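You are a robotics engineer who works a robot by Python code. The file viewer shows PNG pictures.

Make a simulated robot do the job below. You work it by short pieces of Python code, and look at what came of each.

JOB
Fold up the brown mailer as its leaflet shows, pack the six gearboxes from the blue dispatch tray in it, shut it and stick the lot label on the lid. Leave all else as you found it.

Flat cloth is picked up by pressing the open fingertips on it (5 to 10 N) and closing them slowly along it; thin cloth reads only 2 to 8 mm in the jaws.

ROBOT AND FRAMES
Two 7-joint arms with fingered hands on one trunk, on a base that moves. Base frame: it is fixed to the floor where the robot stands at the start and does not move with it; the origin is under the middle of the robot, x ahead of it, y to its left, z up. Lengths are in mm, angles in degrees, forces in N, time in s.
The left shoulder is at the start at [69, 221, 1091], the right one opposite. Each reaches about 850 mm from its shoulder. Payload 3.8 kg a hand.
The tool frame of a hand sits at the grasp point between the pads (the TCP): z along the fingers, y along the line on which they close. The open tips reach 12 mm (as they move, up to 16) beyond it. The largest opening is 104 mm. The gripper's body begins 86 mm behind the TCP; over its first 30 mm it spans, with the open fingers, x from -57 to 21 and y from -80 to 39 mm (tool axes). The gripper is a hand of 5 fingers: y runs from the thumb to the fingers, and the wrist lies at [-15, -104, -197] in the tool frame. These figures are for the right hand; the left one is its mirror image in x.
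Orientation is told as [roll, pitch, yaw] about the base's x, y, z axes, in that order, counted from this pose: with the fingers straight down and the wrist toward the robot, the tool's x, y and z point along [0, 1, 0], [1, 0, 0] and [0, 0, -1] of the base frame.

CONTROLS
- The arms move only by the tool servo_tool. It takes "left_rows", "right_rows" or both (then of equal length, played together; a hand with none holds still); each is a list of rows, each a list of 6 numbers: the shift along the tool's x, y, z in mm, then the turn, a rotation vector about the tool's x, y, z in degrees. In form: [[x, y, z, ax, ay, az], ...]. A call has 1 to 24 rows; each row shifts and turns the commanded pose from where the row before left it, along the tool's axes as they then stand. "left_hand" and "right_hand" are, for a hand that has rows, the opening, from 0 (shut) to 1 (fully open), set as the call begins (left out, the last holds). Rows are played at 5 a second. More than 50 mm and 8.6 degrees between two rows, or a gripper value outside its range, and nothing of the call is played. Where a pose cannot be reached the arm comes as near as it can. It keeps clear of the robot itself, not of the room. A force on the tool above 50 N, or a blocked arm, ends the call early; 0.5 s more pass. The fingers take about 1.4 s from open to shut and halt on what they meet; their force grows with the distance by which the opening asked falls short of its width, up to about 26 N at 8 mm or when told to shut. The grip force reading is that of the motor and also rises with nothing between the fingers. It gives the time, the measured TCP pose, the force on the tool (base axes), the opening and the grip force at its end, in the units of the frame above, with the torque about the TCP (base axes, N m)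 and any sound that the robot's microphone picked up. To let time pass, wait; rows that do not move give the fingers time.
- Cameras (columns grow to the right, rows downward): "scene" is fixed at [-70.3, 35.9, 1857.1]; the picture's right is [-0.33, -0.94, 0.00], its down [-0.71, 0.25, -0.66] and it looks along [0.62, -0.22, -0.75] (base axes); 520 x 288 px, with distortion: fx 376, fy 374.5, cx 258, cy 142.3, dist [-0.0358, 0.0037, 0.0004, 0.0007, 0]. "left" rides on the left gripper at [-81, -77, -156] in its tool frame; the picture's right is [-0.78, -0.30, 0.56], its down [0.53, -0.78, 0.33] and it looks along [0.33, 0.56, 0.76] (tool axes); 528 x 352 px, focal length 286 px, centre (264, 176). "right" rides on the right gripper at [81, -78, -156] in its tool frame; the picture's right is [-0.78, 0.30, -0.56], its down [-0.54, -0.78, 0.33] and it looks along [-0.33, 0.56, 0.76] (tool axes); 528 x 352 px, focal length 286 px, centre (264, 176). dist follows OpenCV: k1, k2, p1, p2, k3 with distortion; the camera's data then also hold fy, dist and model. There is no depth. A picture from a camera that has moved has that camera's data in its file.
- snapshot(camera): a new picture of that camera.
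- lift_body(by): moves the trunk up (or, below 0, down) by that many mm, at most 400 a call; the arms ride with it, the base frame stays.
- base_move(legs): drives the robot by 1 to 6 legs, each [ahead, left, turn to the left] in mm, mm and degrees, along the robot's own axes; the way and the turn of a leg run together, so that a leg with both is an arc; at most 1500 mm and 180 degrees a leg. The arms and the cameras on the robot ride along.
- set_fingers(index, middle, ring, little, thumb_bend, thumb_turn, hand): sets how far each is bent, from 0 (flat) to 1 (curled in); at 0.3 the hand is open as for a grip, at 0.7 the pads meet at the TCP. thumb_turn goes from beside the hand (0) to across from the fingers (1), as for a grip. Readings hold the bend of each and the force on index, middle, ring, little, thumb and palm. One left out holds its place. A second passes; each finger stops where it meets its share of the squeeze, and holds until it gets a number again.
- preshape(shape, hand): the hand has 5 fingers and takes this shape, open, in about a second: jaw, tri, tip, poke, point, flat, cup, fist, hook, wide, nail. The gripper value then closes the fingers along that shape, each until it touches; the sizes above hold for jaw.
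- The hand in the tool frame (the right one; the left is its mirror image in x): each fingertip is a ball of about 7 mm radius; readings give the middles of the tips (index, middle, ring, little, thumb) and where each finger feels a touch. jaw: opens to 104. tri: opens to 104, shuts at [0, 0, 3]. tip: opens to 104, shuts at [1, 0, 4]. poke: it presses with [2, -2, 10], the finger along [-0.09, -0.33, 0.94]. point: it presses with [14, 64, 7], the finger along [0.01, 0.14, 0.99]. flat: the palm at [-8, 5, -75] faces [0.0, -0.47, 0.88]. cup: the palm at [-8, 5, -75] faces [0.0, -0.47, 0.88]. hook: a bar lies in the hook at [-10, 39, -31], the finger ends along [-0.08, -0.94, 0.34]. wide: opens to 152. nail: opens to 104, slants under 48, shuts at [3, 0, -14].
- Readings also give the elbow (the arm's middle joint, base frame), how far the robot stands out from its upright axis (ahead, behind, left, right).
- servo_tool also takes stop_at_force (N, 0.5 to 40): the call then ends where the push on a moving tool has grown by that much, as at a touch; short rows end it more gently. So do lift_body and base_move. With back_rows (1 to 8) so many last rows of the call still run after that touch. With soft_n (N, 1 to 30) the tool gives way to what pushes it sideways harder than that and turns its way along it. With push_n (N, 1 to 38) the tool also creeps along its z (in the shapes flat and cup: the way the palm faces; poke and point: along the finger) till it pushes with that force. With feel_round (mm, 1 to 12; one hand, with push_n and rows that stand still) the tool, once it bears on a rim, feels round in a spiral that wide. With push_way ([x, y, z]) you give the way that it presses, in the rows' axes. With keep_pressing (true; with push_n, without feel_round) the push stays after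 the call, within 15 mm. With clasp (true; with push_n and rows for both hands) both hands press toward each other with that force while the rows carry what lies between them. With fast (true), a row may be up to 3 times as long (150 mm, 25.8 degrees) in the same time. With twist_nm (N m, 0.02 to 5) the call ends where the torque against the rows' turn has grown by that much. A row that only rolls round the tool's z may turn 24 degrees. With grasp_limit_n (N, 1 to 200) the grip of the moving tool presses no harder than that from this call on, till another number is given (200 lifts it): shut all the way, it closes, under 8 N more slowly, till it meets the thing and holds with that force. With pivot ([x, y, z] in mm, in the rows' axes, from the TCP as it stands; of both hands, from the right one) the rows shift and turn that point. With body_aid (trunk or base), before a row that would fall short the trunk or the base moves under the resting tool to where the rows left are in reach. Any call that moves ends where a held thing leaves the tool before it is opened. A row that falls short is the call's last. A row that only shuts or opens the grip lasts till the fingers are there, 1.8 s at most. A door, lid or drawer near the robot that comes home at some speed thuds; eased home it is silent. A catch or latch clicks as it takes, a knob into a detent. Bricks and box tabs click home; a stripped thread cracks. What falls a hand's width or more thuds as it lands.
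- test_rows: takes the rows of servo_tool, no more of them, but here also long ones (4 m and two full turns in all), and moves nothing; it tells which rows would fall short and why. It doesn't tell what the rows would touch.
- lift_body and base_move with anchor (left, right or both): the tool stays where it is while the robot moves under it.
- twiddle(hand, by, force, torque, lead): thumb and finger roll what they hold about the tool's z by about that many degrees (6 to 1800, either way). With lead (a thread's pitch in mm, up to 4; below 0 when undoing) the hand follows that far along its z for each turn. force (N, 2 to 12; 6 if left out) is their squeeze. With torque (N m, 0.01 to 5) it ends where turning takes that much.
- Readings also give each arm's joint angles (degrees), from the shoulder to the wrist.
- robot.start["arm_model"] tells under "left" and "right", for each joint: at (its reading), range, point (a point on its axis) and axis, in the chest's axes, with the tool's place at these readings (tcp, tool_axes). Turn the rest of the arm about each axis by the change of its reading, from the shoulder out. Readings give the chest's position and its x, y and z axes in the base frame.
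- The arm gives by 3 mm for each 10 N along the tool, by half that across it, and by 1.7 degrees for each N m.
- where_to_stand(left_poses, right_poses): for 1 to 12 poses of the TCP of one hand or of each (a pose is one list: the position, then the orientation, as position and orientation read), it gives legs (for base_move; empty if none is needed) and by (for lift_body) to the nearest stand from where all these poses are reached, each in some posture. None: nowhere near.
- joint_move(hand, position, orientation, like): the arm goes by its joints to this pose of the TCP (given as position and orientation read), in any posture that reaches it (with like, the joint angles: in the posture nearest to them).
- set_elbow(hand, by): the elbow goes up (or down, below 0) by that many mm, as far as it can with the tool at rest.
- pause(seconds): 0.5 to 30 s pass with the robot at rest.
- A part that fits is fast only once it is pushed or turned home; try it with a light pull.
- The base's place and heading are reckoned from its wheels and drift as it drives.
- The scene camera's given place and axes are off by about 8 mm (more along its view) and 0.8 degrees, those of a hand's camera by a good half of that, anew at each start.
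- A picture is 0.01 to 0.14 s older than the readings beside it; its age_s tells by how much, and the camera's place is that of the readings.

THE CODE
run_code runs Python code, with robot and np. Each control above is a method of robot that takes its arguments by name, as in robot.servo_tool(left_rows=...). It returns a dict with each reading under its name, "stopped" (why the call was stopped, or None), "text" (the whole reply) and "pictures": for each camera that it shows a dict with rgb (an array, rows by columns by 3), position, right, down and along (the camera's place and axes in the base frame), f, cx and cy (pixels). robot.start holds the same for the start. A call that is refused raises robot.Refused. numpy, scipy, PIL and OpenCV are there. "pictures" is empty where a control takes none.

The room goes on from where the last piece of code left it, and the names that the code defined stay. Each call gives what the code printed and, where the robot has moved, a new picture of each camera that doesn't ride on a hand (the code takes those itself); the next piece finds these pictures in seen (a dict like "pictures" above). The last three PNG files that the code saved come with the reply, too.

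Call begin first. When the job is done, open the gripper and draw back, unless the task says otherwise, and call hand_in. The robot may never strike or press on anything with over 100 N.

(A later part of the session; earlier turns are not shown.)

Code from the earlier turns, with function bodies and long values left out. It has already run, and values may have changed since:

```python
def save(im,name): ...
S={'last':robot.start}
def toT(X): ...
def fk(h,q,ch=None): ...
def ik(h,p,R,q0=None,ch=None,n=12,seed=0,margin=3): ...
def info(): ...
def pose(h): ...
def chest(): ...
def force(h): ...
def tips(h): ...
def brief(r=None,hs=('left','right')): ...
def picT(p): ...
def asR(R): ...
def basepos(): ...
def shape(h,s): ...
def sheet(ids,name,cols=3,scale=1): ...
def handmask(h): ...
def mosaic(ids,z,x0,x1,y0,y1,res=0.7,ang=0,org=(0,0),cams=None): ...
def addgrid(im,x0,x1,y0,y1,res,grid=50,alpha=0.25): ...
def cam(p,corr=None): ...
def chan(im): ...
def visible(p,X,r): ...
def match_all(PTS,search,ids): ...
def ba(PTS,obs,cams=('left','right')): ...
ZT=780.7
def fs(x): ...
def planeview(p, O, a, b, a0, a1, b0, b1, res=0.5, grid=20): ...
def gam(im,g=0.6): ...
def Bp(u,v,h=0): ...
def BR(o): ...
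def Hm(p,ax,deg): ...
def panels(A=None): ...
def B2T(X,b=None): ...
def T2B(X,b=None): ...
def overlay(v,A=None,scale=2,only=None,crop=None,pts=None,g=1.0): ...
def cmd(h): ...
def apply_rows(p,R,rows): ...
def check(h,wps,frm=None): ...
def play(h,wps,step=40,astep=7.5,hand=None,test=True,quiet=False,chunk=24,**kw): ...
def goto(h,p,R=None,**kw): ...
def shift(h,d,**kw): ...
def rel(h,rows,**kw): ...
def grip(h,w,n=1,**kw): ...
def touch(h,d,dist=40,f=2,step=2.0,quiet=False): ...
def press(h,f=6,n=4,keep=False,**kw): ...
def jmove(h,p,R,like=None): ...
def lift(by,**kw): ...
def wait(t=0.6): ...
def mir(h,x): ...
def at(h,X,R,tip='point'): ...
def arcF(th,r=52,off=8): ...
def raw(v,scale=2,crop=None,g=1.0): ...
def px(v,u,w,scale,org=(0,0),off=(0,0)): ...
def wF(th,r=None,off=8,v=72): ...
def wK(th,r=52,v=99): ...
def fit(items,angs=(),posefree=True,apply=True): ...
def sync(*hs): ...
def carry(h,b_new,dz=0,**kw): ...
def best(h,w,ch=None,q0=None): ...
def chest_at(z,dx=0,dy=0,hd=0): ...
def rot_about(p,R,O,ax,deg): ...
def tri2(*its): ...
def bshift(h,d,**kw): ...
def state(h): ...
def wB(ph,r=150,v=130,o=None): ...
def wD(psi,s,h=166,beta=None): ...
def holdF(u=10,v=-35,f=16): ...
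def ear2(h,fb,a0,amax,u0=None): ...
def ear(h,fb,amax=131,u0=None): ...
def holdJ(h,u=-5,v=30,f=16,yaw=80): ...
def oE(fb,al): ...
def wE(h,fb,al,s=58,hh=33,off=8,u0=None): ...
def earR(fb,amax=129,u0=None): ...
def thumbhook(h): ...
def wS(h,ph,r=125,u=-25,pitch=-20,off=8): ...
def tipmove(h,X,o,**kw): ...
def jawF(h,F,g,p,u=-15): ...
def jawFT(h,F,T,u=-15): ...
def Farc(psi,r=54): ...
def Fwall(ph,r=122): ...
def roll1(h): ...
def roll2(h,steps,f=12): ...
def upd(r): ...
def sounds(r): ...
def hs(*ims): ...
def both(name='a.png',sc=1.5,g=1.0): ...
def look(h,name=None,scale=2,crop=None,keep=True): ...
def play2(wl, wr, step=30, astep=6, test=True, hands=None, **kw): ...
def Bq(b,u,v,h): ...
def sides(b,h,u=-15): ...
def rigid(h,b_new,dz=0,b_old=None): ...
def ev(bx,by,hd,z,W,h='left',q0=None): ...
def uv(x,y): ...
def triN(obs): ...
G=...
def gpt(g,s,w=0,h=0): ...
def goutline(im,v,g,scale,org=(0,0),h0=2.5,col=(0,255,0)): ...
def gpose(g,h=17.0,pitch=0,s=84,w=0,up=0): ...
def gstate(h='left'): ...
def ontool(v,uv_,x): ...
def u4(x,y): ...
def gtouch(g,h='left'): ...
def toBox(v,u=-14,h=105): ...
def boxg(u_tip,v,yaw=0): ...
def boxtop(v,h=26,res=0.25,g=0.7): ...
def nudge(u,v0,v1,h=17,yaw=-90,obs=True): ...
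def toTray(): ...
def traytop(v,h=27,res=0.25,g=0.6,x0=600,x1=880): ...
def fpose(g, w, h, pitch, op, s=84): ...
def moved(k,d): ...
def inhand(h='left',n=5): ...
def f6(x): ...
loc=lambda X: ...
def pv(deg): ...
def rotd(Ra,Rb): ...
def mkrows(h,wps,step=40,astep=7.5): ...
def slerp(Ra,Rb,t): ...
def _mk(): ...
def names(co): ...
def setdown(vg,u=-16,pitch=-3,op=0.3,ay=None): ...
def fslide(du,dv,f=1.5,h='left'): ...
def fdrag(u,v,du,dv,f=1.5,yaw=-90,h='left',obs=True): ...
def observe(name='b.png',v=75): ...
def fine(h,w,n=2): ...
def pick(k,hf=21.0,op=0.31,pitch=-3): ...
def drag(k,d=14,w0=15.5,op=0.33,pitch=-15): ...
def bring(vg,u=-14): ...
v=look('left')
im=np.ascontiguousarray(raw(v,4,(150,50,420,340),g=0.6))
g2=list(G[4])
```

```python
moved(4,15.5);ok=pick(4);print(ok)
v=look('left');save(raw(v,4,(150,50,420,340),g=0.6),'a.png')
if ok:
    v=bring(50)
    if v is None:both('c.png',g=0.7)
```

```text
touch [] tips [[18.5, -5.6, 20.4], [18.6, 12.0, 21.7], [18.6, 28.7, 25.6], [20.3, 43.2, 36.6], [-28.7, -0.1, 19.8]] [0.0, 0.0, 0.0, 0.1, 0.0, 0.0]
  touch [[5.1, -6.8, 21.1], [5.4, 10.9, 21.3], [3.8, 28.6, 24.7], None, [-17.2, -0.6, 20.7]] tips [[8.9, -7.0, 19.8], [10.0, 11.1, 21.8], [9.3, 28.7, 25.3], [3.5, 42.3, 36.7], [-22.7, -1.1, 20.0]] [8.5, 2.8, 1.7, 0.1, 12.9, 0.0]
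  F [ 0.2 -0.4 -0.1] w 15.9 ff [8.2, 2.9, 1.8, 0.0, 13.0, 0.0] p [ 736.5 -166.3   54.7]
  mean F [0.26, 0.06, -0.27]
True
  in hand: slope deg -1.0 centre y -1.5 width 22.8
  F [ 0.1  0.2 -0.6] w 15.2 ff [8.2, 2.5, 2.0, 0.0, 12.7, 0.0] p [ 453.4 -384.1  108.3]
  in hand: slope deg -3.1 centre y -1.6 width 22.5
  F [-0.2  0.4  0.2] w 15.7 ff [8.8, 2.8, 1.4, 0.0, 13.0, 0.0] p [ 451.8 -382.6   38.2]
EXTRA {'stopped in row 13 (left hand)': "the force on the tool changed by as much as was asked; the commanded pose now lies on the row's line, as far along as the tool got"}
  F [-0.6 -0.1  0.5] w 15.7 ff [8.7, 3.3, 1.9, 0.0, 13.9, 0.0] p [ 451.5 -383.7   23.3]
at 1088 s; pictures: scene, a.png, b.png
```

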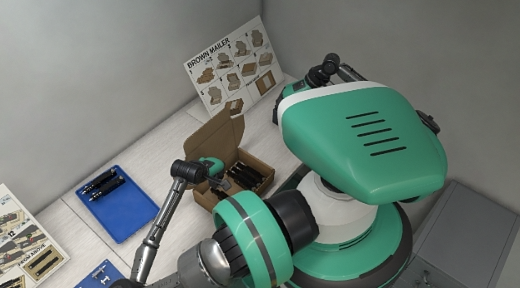

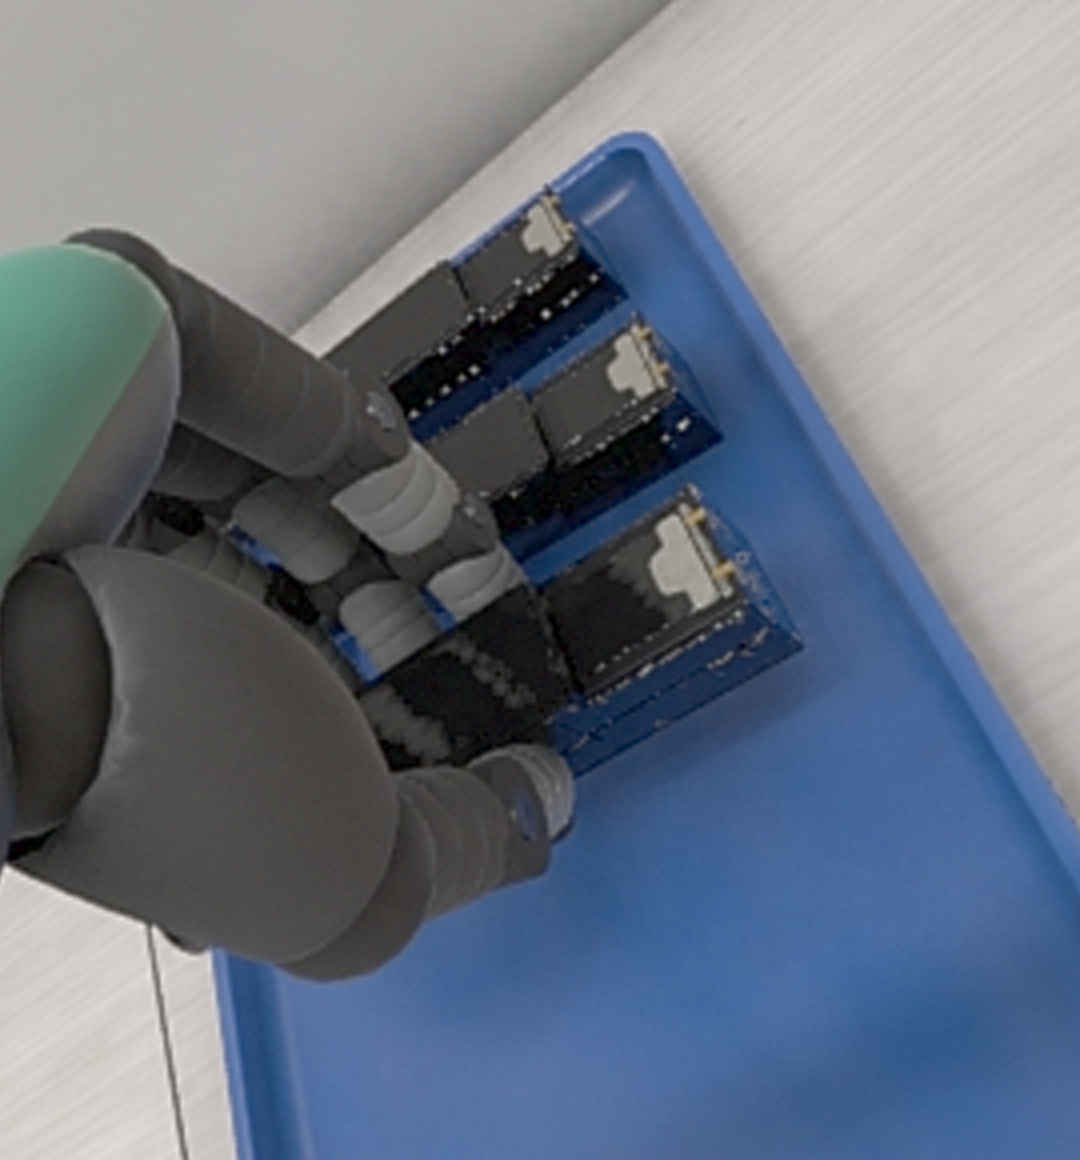

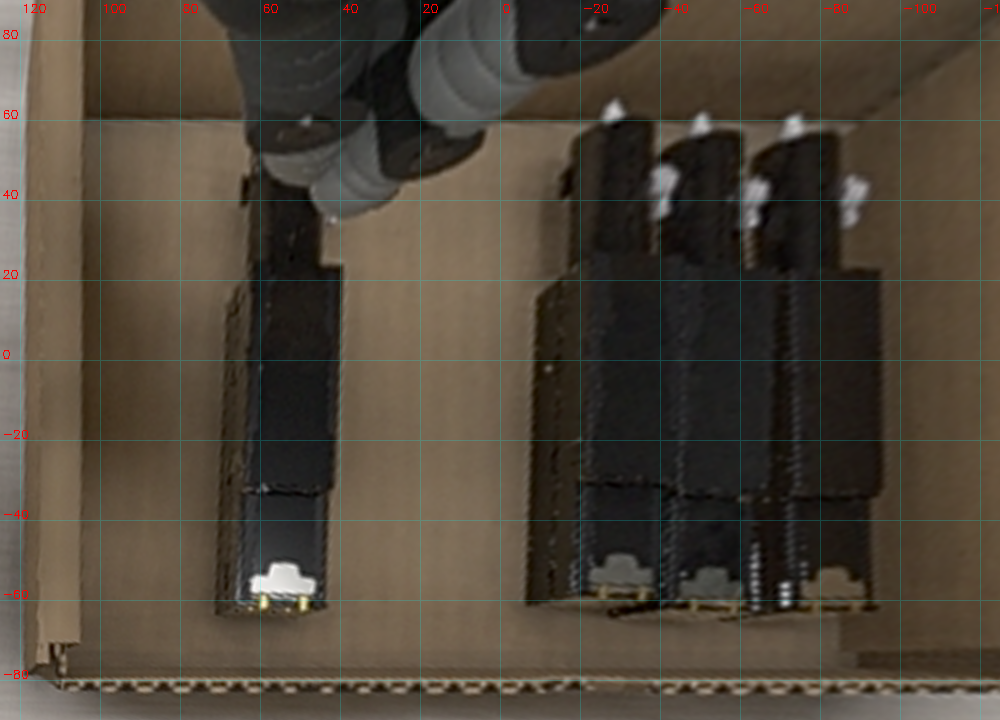

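```python
G.pop(4,None)
play('left',toTray()+[([740,-130,ZT+90],[0,0,0])],quiet=True,hand=0.33);sync()
shape('right','point');sync('right')
RP=(Bp(-40,-230,170),BR([0,0,65]))
def rdrag(u,v,du,dv,f=2.0):
    o=BR([0,0,90]);h='right'
    play(h,[RP,(Bp(-5,-110,125),o)],quiet=True);w=at(h,Bp(u,v,100),o,'point');play(h,[w],quiet=True,step=25);fine(h,w)
    fdrag(u,v,du,dv,f=f,yaw=90,h=h,obs=False)
    play(h,[(Bp(-5,-90,125),o)],quiet=True,step=25);sync(h);v=look(h);save(boxtop(v,27),'b.png');save(raw(v,2,g=0.7),'c.png')
    play(h,[RP],quiet=True)
rdrag(-9,47,0,32)
```

```text
EXTRA {'stopped in row 10 (right hand)': "the force on the tool changed by as much as was asked; the commanded pose now lies on the row's line, as far along as the tool got"}
  F [-0.5 -1.3  1.7] ff [1.4, 0.0, 0.1, 0.0, 0.0, 0.0] touch [[-9.0, 46.0, 29.0], None, None, None, None] tips [[-9.0, 47.0, 35.0], [15.0, -25.0, 92.0], [-13.0, 14.0, 62.0]]
  F [-0.5 -0.6  0.9] ff [0.4, 0.1, 0.1, 0.0, 0.1, 0.0] touch [[-8.0, 81.0, 28.0], None, None, None, None] tips [[-7.0, 81.0, 34.0], [17.0, 8.0, 91.0], [-12.0, 47.0, 60.0]]
at 1121 s; pictures: scene, b.png, c.png
```

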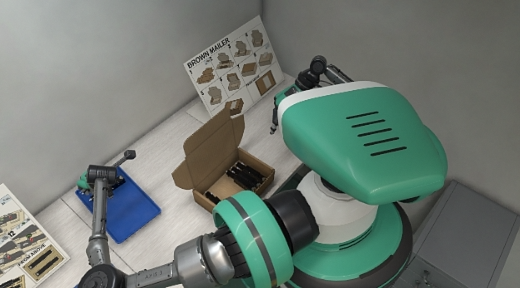

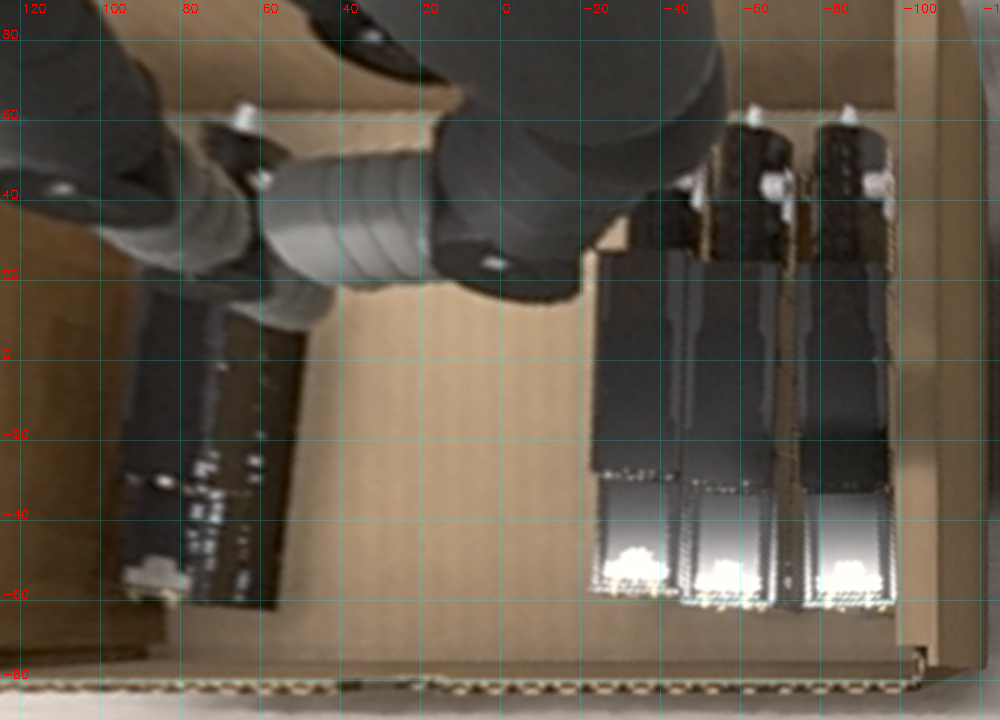

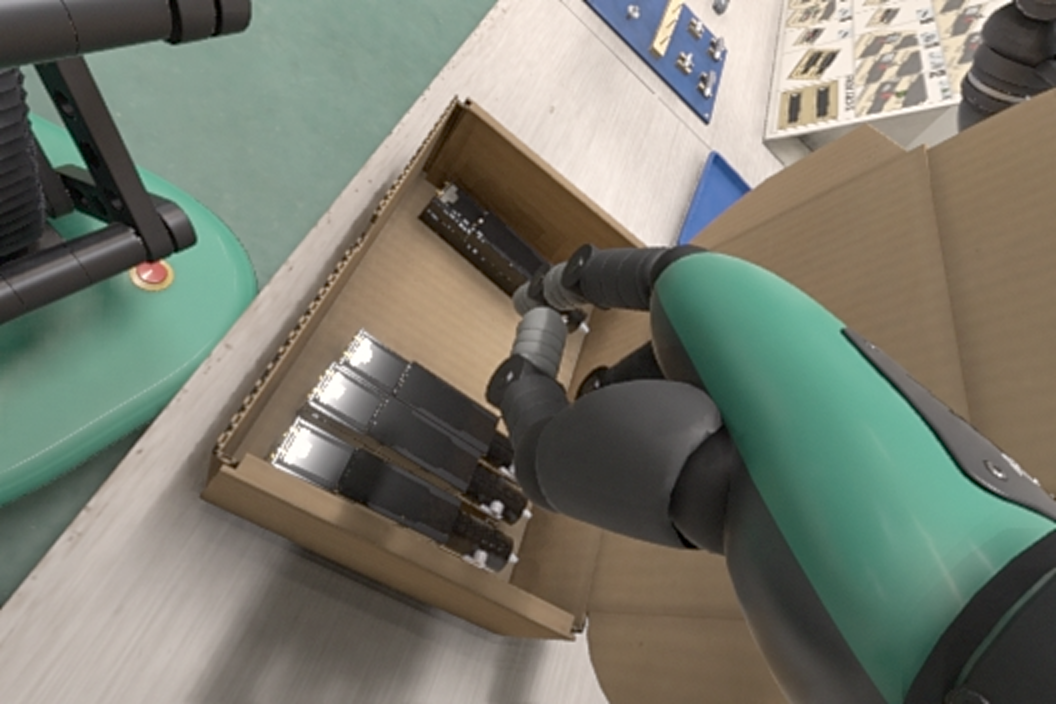

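```python
r=drag(5,d=14)
v=look('left');im=np.ascontiguousarray(raw(v,4,(150,50,420,340),g=0.6))
g2=list(G[5]);g2[0]-=15;g2[1]+=1.1
goutline(im,v,g2,4,(150,50),h0=4);goutline(im,v,G[6],4,(150,50),h0=4);save(im,'b.png')
```

```text
touch [] tips [[16.0, -5.7, 26.5], [16.1, 11.8, 27.0], [15.7, 27.0, 30.8], [14.3, 43.5, 43.0], [-30.8, 0.9, 14.6]] [0.0, 0.1, 0.0, 0.0, 0.0, 0.0]
  touch [] tips [[2.8, -5.9, 27.2], [2.9, 11.6, 27.7], [2.5, 26.8, 31.5], [1.1, 43.2, 43.7], [-44.0, 0.7, 15.3]] [0.0, 0.0, 0.0, 0.0, 0.1, 0.0]
[0.6 0.1 0.2]
at 1131 s; pictures: scene, b.png
```

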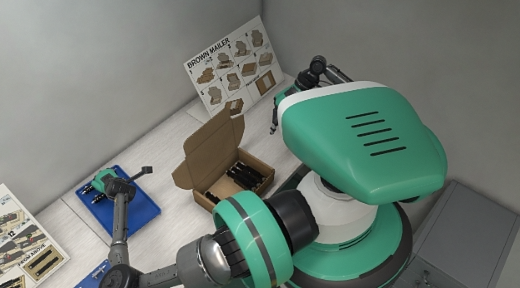

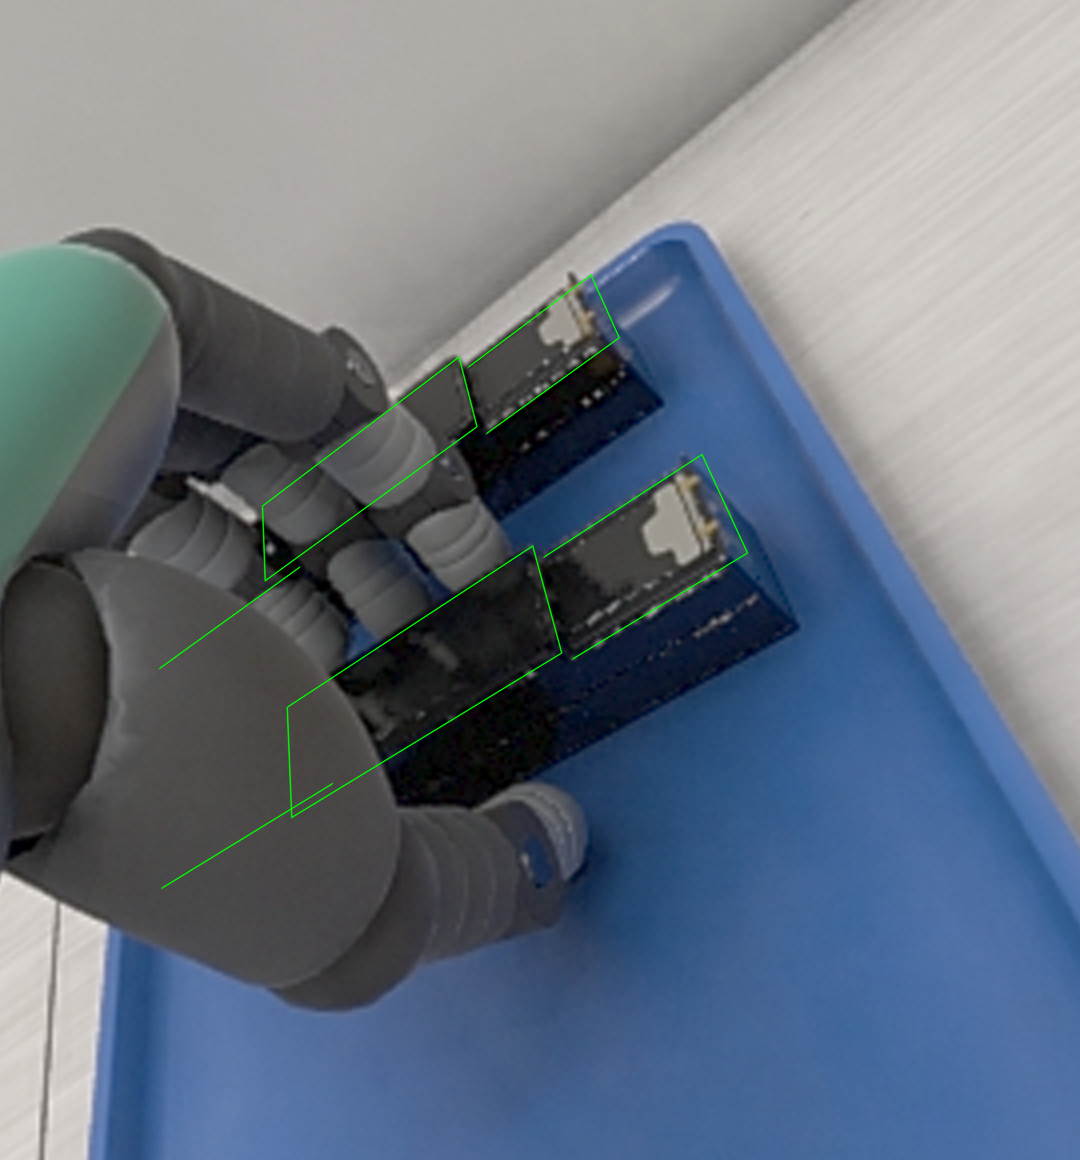

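```python
moved(5,14.5);ok=pick(5);print(ok)
if ok:
    v=bring(27)
    if v is None:both('c.png',g=0.7)
```

```text
touch [] tips [[17.7, -4.9, 21.8], [17.6, 11.2, 22.1], [19.0, 27.7, 25.2], [20.4, 43.8, 38.2], [-29.1, 0.6, 19.7]] [0.0, 0.0, 0.0, 0.0, 0.1, 0.0]
  touch [[7.6, -6.7, 22.9], [5.3, 11.8, 22.9], [2.7, 27.8, 25.7], None, [-17.2, -0.8, 21.9]] tips [[11.9, -5.4, 21.9], [10.0, 13.0, 22.4], [9.3, 29.2, 26.3], [6.0, 43.1, 38.4], [-22.0, -0.8, 22.6]] [7.5, 4.4, 1.7, 0.1, 13.5, 0.0]
  F [ 0.2 -1.3 -0.7] w 17.0 ff [5.9, 5.3, 1.8, 0.0, 13.2, 0.0] p [ 780.6 -168.    57. ]
  mean F [0.05, 0.09, -0.51]
True
  in hand: slope deg -3.4 centre y -0.7 width 22.6
  F [-0.6 -0.1 -0.3] w 17.8 ff [6.5, 5.7, 0.8, 0.0, 12.8, 0.1] p [ 454.5 -404.2  104.1]
  in hand: slope deg -5.9 centre y -1.2 width 24.1
  F [ 0.2 -0.1 -0.3] w 17.8 ff [6.3, 5.7, 1.3, 0.1, 13.2, 0.0] p [ 453.6 -409.5   40.1]
EXTRA {'stopped in row 14 (left hand)': "the force on the tool changed by as much as was asked; the commanded pose now lies on the row's line, as far along as the tool got"}
  F [ 0.3 -0.3  0.7] w 17.5 ff [6.4, 5.9, 1.2, 0.0, 13.3, 0.0] p [ 452.1 -410.    25.1]
at 1172 s; pictures: scene, b.png
```

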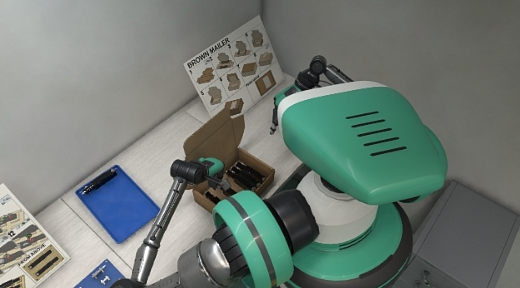

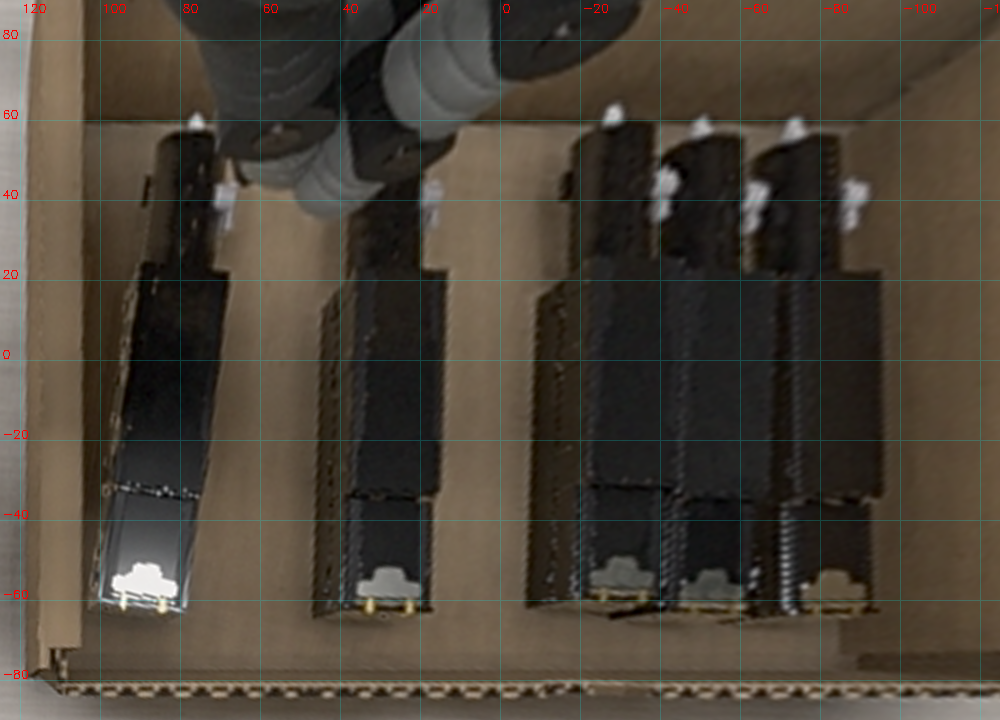

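```python
G.pop(5,None)
play('left',toTray()+[([770,-140,ZT+90],[0,-10,0])],quiet=True,hand=0.33);sync()
rdrag(-3,21,0,36,f=2.5)
```

```text
EXTRA {'stopped in row 11 (right hand)': "the force on the tool changed by as much as was asked; the commanded pose now lies on the row's line, as far along as the tool got"}
  F [-0.6  0.3  1.7] ff [1.9, 0.1, 0.0, 0.1, 0.0, 0.0] touch [[-4.0, 19.0, 27.0], None, None, None, None] tips [[-4.0, 20.0, 33.0], [19.0, -51.0, 91.0], [-10.0, -12.0, 60.0]]
  F [ 0.7 -1.8  3. ] ff [2.9, 0.1, 0.0, 0.0, 0.0, 0.1] touch [[-4.0, 54.0, 27.0], None, None, None, None] tips [[-3.0, 55.0, 32.0], [21.0, -16.0, 90.0], [-8.0, 23.0, 60.0]]
at 1203 s; pictures: scene, b.png, c.png
```

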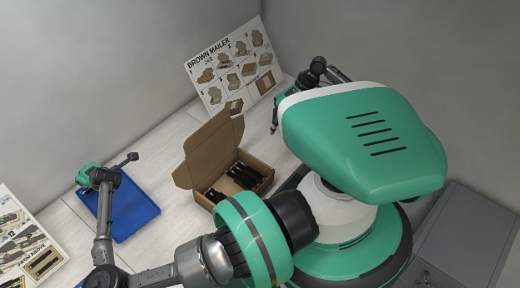

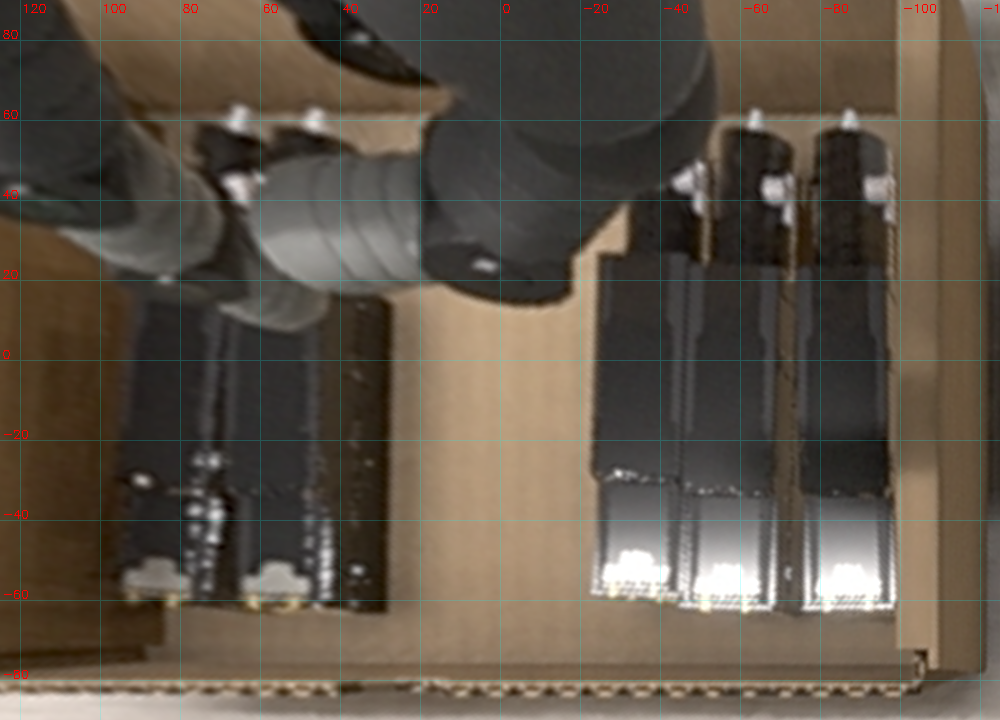

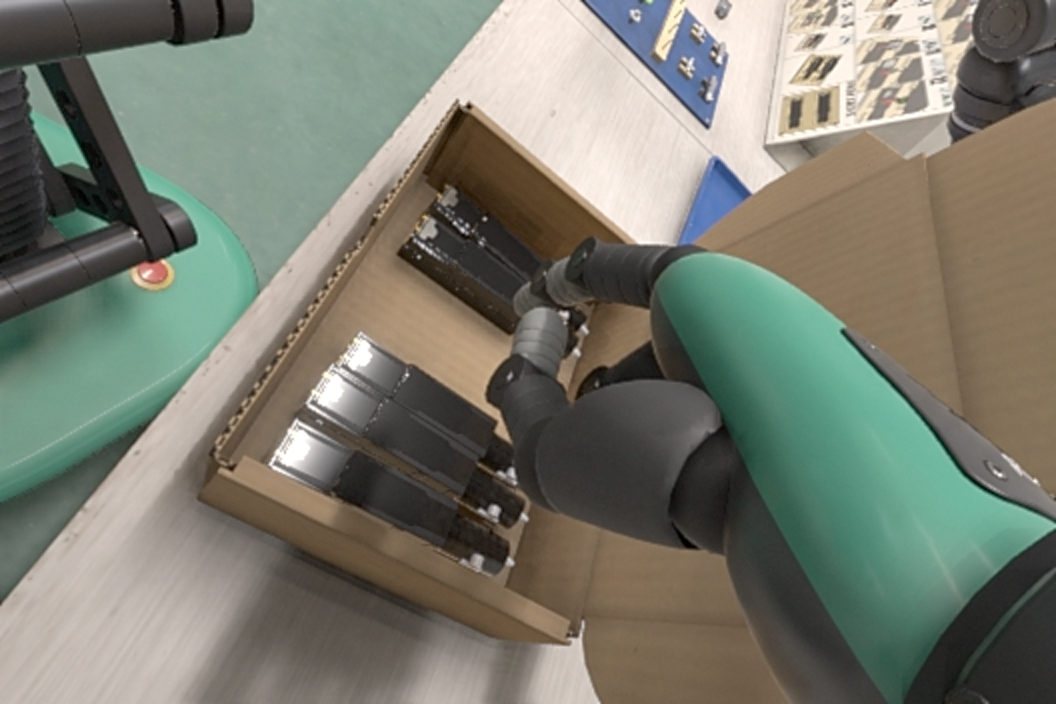

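```python
r=drag(6,d=16)
v=look('left');im=np.ascontiguousarray(raw(v,4,(150,50,420,340),g=0.6))
g2=list(G[6]);g2[0]-=16.5;g2[1]+=1.3
goutline(im,v,g2,4,(150,50),h0=4);save(im,'b.png')
```

```text
EXTRA {'stopped in row 9 (left hand)': "the force on the tool changed by as much as was asked; the commanded pose now lies on the row's line, as far along as the tool got"}
  touch [[9.4, -7.5, 29.8], None, None, None, None] tips [[13.8, -7.0, 33.8], [14.4, 10.5, 34.3], [12.8, 27.6, 37.1], [11.1, 42.3, 50.2], [-34.3, -0.4, 22.8]] [0.4, 0.1, 0.0, 0.0, 0.0, 0.0]
  touch [] tips [[-0.6, -6.4, 33.8], [-0.7, 11.2, 33.2], [-2.4, 28.4, 35.8], [-4.1, 43.1, 48.9], [-49.5, 0.4, 21.5]] [0.0, 0.4, 0.0, 0.1, 0.0, 0.0]
[0.1 0.  0.3]
at 1211 s; pictures: scene, b.png
```

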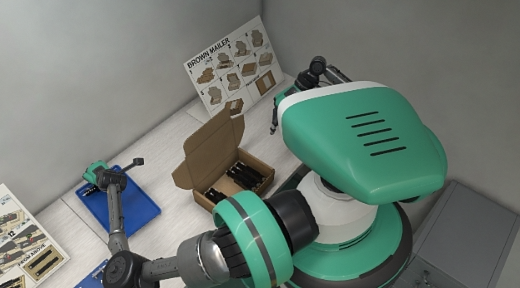

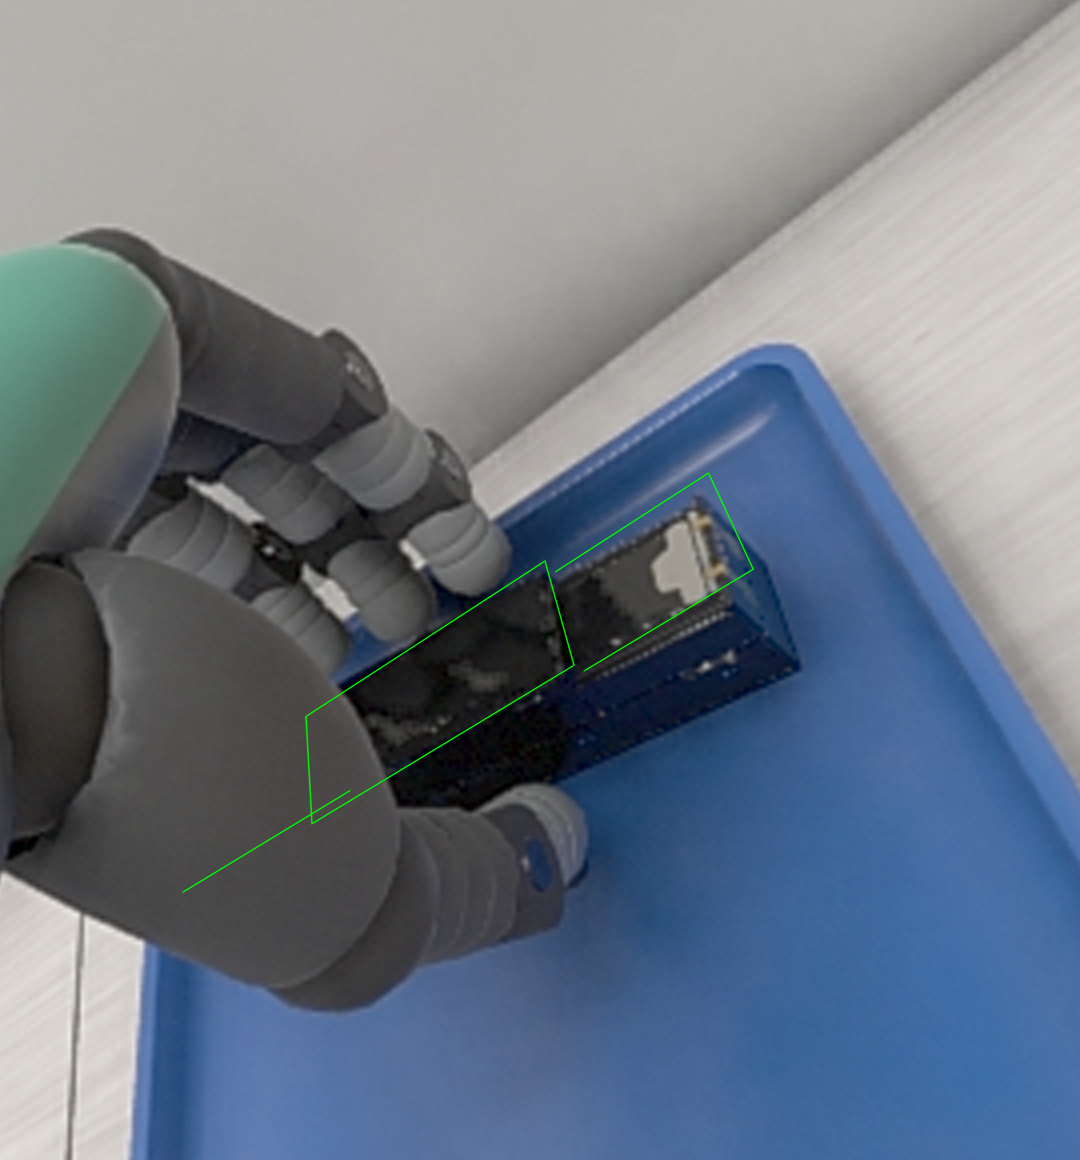

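```python
moved(6,17.5);c_=gpt(G[6],80);G[6][2]=-7.5;d_=c_-gpt(G[6],80);G[6][0]+=d_[0];G[6][1]+=d_[1]+1.5
ok=pick(6,hf=23.0);print(ok)
if ok:
    a_,yc_=inhand();vg=15.0;W=[([700,-160,ZT+90],[0,-3,-7])]+toBox(vg,-14)[:-1]+[(Bp(-14,vg+yc_,100),BR([0,-3,-90+a_]))]
    r=play('left',W,step=25,astep=6,quiet=True);gstate()
    a_,yc_=inhand(n=6);w=(Bp(-14,vg+yc_,62),BR([0,-3,-90+a_]));r=play('left',[w],step=5,quiet=True,stop_at_force=3);fine('left',w)
    vl,vr=both(g=0.7);save(boxtop(vl,27),'b.png');save(boxtop(vl,63),'c.png')
```

```text
touch [] tips [[17.7, -6.3, 22.8], [19.6, 10.4, 23.0], [18.8, 27.9, 26.3], [19.8, 42.6, 39.4], [-30.3, -0.2, 22.1]] [0.0, 0.1, 0.1, 0.0, 0.0, 0.1]
  touch [[6.5, -6.7, 22.9], [5.1, 10.5, 21.7], [3.5, 26.3, 26.4], None, [-18.0, -1.4, 22.7]] tips [[10.4, -5.4, 21.8], [8.9, 12.4, 22.5], [7.8, 26.3, 26.3], [4.5, 40.7, 38.0], [-22.4, -1.3, 22.1]] [7.5, 3.7, 1.9, 0.1, 13.0, 0.0]
  F [0.5 0.2 0. ] w 15.6 ff [7.0, 4.1, 2.0, 0.1, 13.2, 0.1] p [ 823.  -165.2   55.8]
  mean F [-0.13, 0.15, -0.26]
True
  in hand: slope deg -1.6 centre y -1.4 width 23.3
  F [-1.2 -0.6 -0.9] w 15.6 ff [7.4, 3.0, 2.3, 0.1, 12.7, 0.0] p [ 452.  -421.    96.9]
  in hand: slope deg -1.5 centre y -1.5 width 22.5
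views 224 225
at 1240 s; pictures: scene, a.png, b.png, c.png
```

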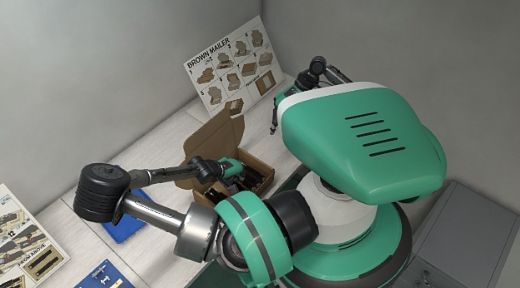

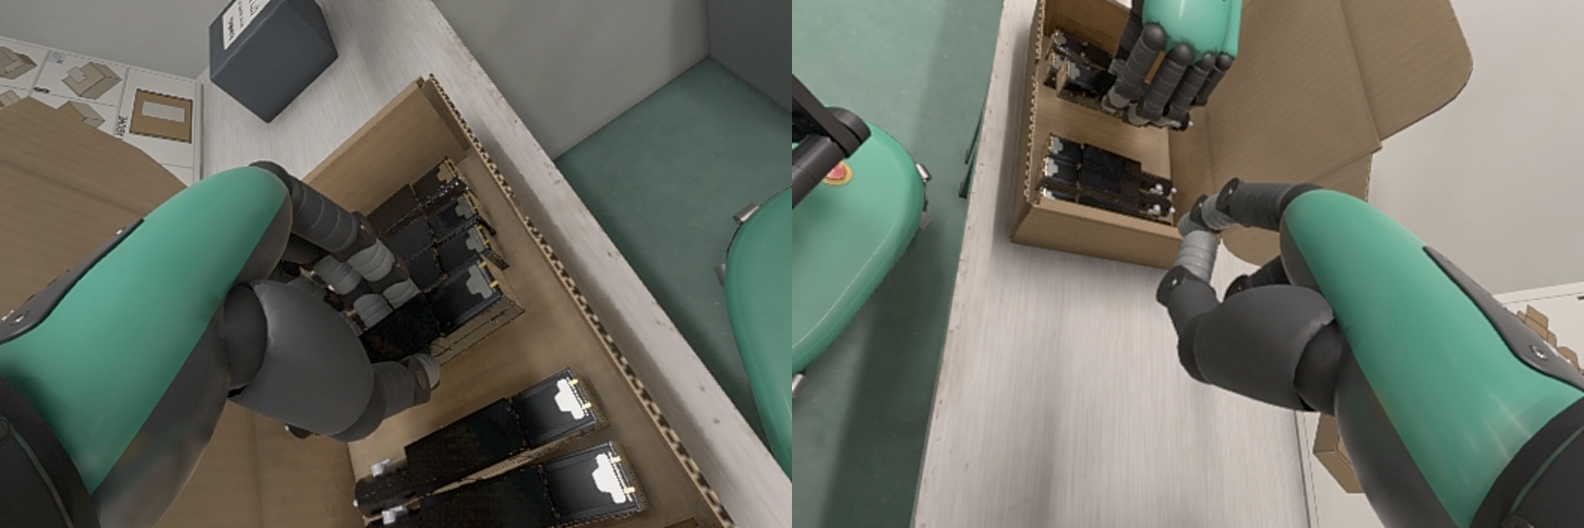

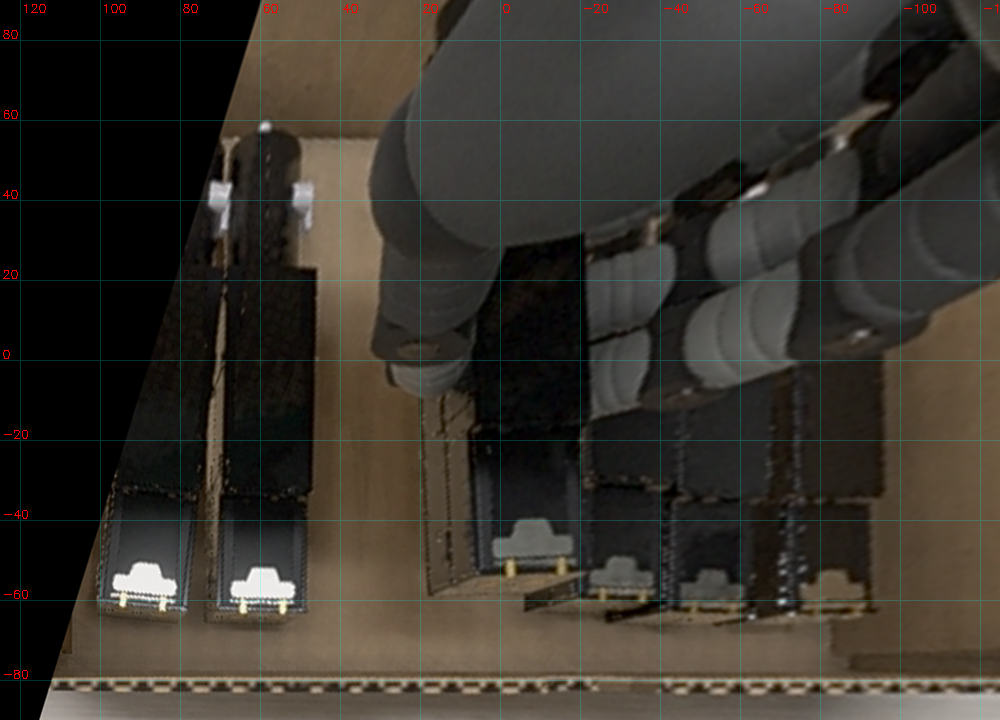

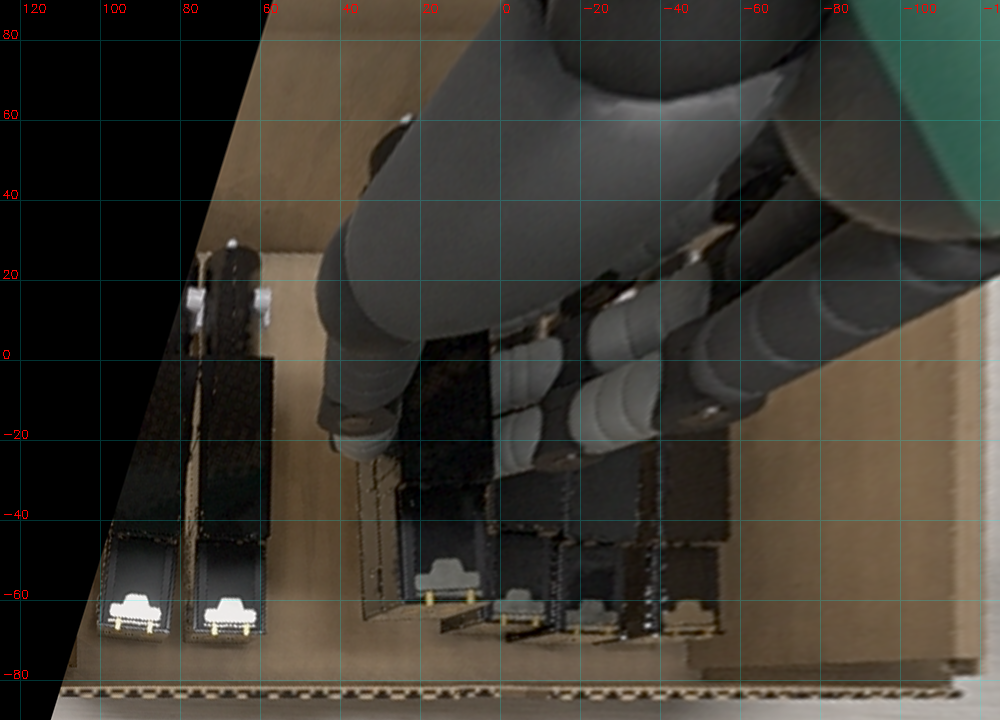

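```python
p=T2B(cmd('left')[0]);o=cmd('left')[1]
r=play('left',[(Bp(p[0]-0.5,p[1]+1.0,55),o),(Bp(p[0]-0.5,p[1]+1.0,38),o)],step=4,quiet=True,stop_at_force=3);gstate()
if not r['stopped']:
    r=touch('left',[0,0,-1],18,f=2.5,step=1.0,quiet=True);wait(0.5);gstate();state('left')
```

```text
F [-0.5  0.5 -0.4] w 15.7 ff [7.6, 3.5, 1.4, 0.0, 12.3, 0.0] p [ 451.8 -420.1   38.4]
EXTRA {'stopped in row 18 (left hand)': "the force on the tool changed by as much as was asked; the commanded pose now lies on the row's line, as far along as the tool got"}
  F [-0.3 -0.4  1. ] w 15.6 ff [7.7, 4.0, 1.7, 0.0, 12.8, 0.1] p [ 453.1 -418.1   23.8]
  F [-0.3 -0.4  1. ] ff [7.7, 4.0, 1.7, 0.0, 12.8, 0.1] touch [[-21.0, 5.0, 20.0], [-3.0, 5.0, 20.0], [13.0, 6.0, 25.0], None, [-14.0, 28.0, 20.0]] tips [[-20.0, 0.0, 21.0], [-4.0, 1.0, 21.0], [-15.0, 33.0, 20.0]]
at 1246 s; pictures: scene
```

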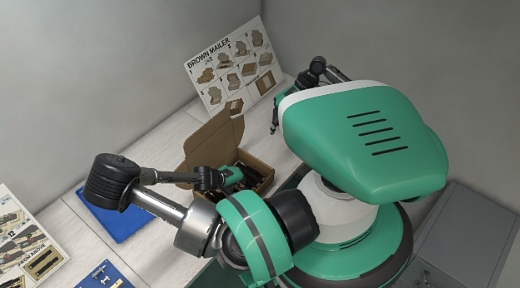

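```python
grip('left',0.225,3);state('left');sync('left');p=T2B(cmd('left')[0]);o=cmd('left')[1]
play('left',[(Bp(p[0],p[1],40),o)],step=4,quiet=True);gstate()
play('left',[(Bp(p[0],p[1],100),o)],step=15,quiet=True)
v=observe(v=110);brief()
```

```text
F [ 0.1  0.4 -0.6] ff [0.0, 0.2, 0.0, 0.1, 0.2, 0.1] touch [] tips [[-21.0, -4.0, 20.0], [-3.0, -3.0, 20.0], [-15.0, 37.0, 20.0]]
  F [-0.2 -0.2 -0.4] w 21.6 ff [0.0, 0.1, 0.0, 0.0, 0.0, 0.0] p [ 451.9 -418.1   39.5]
t=1254.3 stop=None
 left: p=[ 468.1 -324.2  896.1] o=[  0.2   0.1 -74. ] F=[-0.7  0.2  0.2] w=0.0 g=13.3 ff=[0.1, 0.0, 0.1, 0.0, 0.1, 0.0] q=[-30 135   6 135  40  -5  59]
 right: p=[ 433.2 -662.8  951.4] o=[-0.1  0.2 66.4] F=[ 0.6 -0.   0.2] w=95.9 g=0.1 ff=[0.0, 0.0, 0.0, 0.0, 0.0, 0.1] q=[ 40  44 -26 106  86 -91 -47]
at 1254 s; pictures: scene, b.png
```

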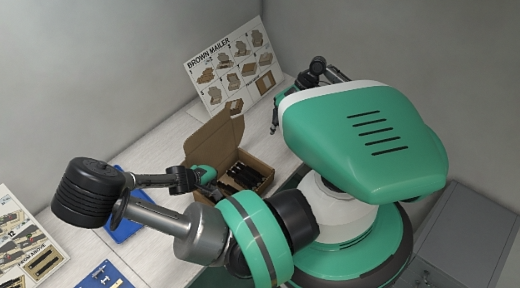

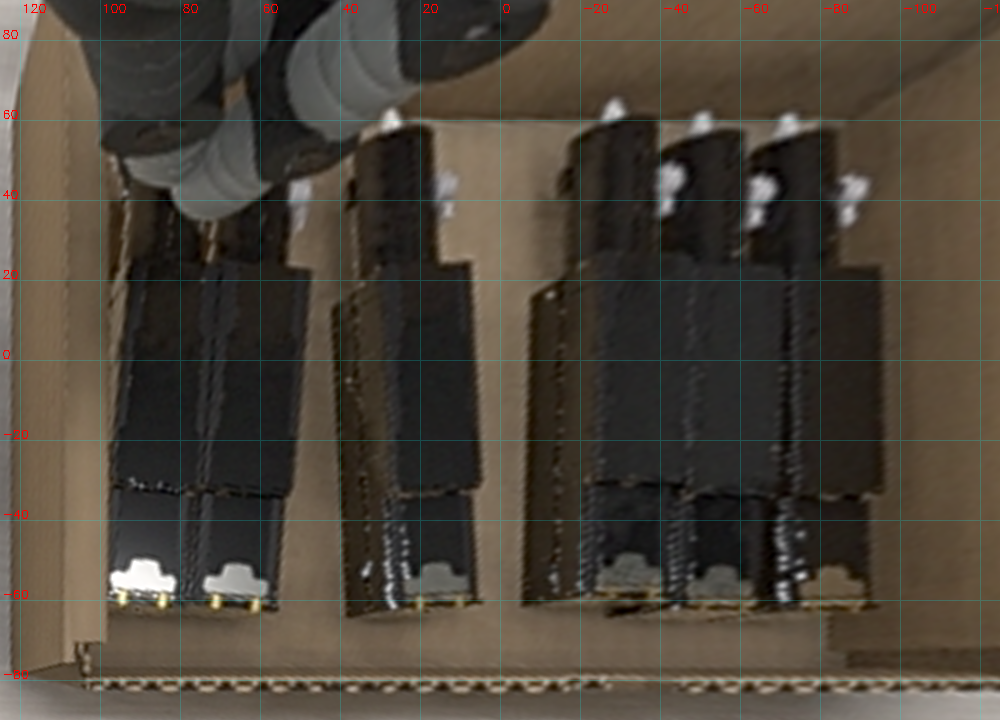

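```python
play('left',[([470,-255,ZT+125],[0,0,-70]),([530,-170,ZT+130],[0,0,-45])],quiet=True);sync()
r=upd(robot.set_elbow(hand='left',by=-200));sync();brief(r,('left',))
def fdrag(u,v,du,dv,f=1.5,yaw=-90,h='left',obs=True):
    o=BR([0,0,yaw])
    if S['last'][h+'_shape']!='point':shape(h,'point');sync(h)
    play(h,[at(h,Bp(u,v,100),o,'point'),at(h,Bp(u,v,60),o,'point')],quiet=True,step=20,stop_at_force=6)
    if S['last']['stopped']:return
    w=at(h,Bp(u,v,41),o,'point');r=play(h,[w],quiet=True,step=4,stop_at_force=3)
    if r['stopped']:return
    fine(h,w);r=touch(h,[0,0,-1],15,f=1.5,step=1,quiet=True);wait(0.5);state(h)
    r=rel(h,[[0]*6]*3,push_n=f);fslide(du,dv,f,h)
    if obs:return observe()
h='right';o=BR([0,0,90])
play(h,[RP,(Bp(-5,-110,125),o),at(h,Bp(-46,67,105),o,'point')],quiet=True)
fdrag(-46,67,0,-8,f=1.5,yaw=90,h=h,obs=False)
fdrag(-46,89,0,-6,f=1.5,yaw=90,h=h,obs=False)
play(h,[(Bp(-5,-110,135),BR([0,0,75]))],quiet=True,step=25);shape(h,'jaw');grip(h,0,6);sync(h);v=look(h);save(boxtop(v,27),'b.png');save(overlay(v,scale=3,g=0.7),'c.png')
```

```text
EXTRA {'left hand out of reach, approached as far as the arm can': 'row 1'}
TXT left hand out of reach, approached as far as the arm can: row 1
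t=1259.7 stop=None
 left: p=[ 530.3 -168.6  910.1] o=[ -0.4   0.1 -44.7] F=[-0.2  0.6 -0.3] w=0.0 g=13.0 ff=[0.0, 0.0, 0.0, 0.0, 0.0, 0.0] q=[ 76 106 -90 133  78 -36   5]
EXTRA {'stopped in row 13 (right hand)': "the force on the tool changed by as much as was asked; the commanded pose now lies on the row's line, as far along as the tool got"}
  F [ 0.5 -0.2  2. ] ff [2.1, 0.0, 0.0, 0.0, 0.0, 0.1] touch [[-47.0, 67.0, 26.0], None, None, None, None] tips [[-47.0, 67.0, 32.0], [-22.0, -4.0, 89.0], [-51.0, 35.0, 59.0]]
  F [-0.3  0.2  2.2] ff [1.4, 0.0, 0.1, 0.0, 0.1, 0.1] touch [[-47.0, 62.0, 25.0], None, None, None, None] tips [[-47.0, 62.0, 31.0], [-22.0, -9.0, 87.0], [-51.0, 30.0, 57.0]]
EXTRA {'stopped in row 13 (right hand)': "the force on the tool changed by as much as was asked; the commanded pose now lies on the row's line, as far along as the tool got"}
  F [-0.1 -1.7  1.5] ff [1.3, 0.0, 0.1, 0.1, 0.0, 0.0] touch [[-45.0, 89.0, 24.0], None, None, None, None] tips [[-45.0, 88.0, 30.0], [-21.0, 19.0, 89.0], [-49.0, 58.0, 58.0]]
  F [0.1 0.5 1.4] ff [1.2, 0.1, 0.0, 0.0, 0.1, 0.0] touch [[-45.0, 84.0, 26.0], None, None, None, None] tips [[-45.0, 84.0, 31.0], [-21.0, 13.0, 89.0], [-50.0, 51.0, 58.0]]
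at 1301 s; pictures: scene, b.png, c.png
```

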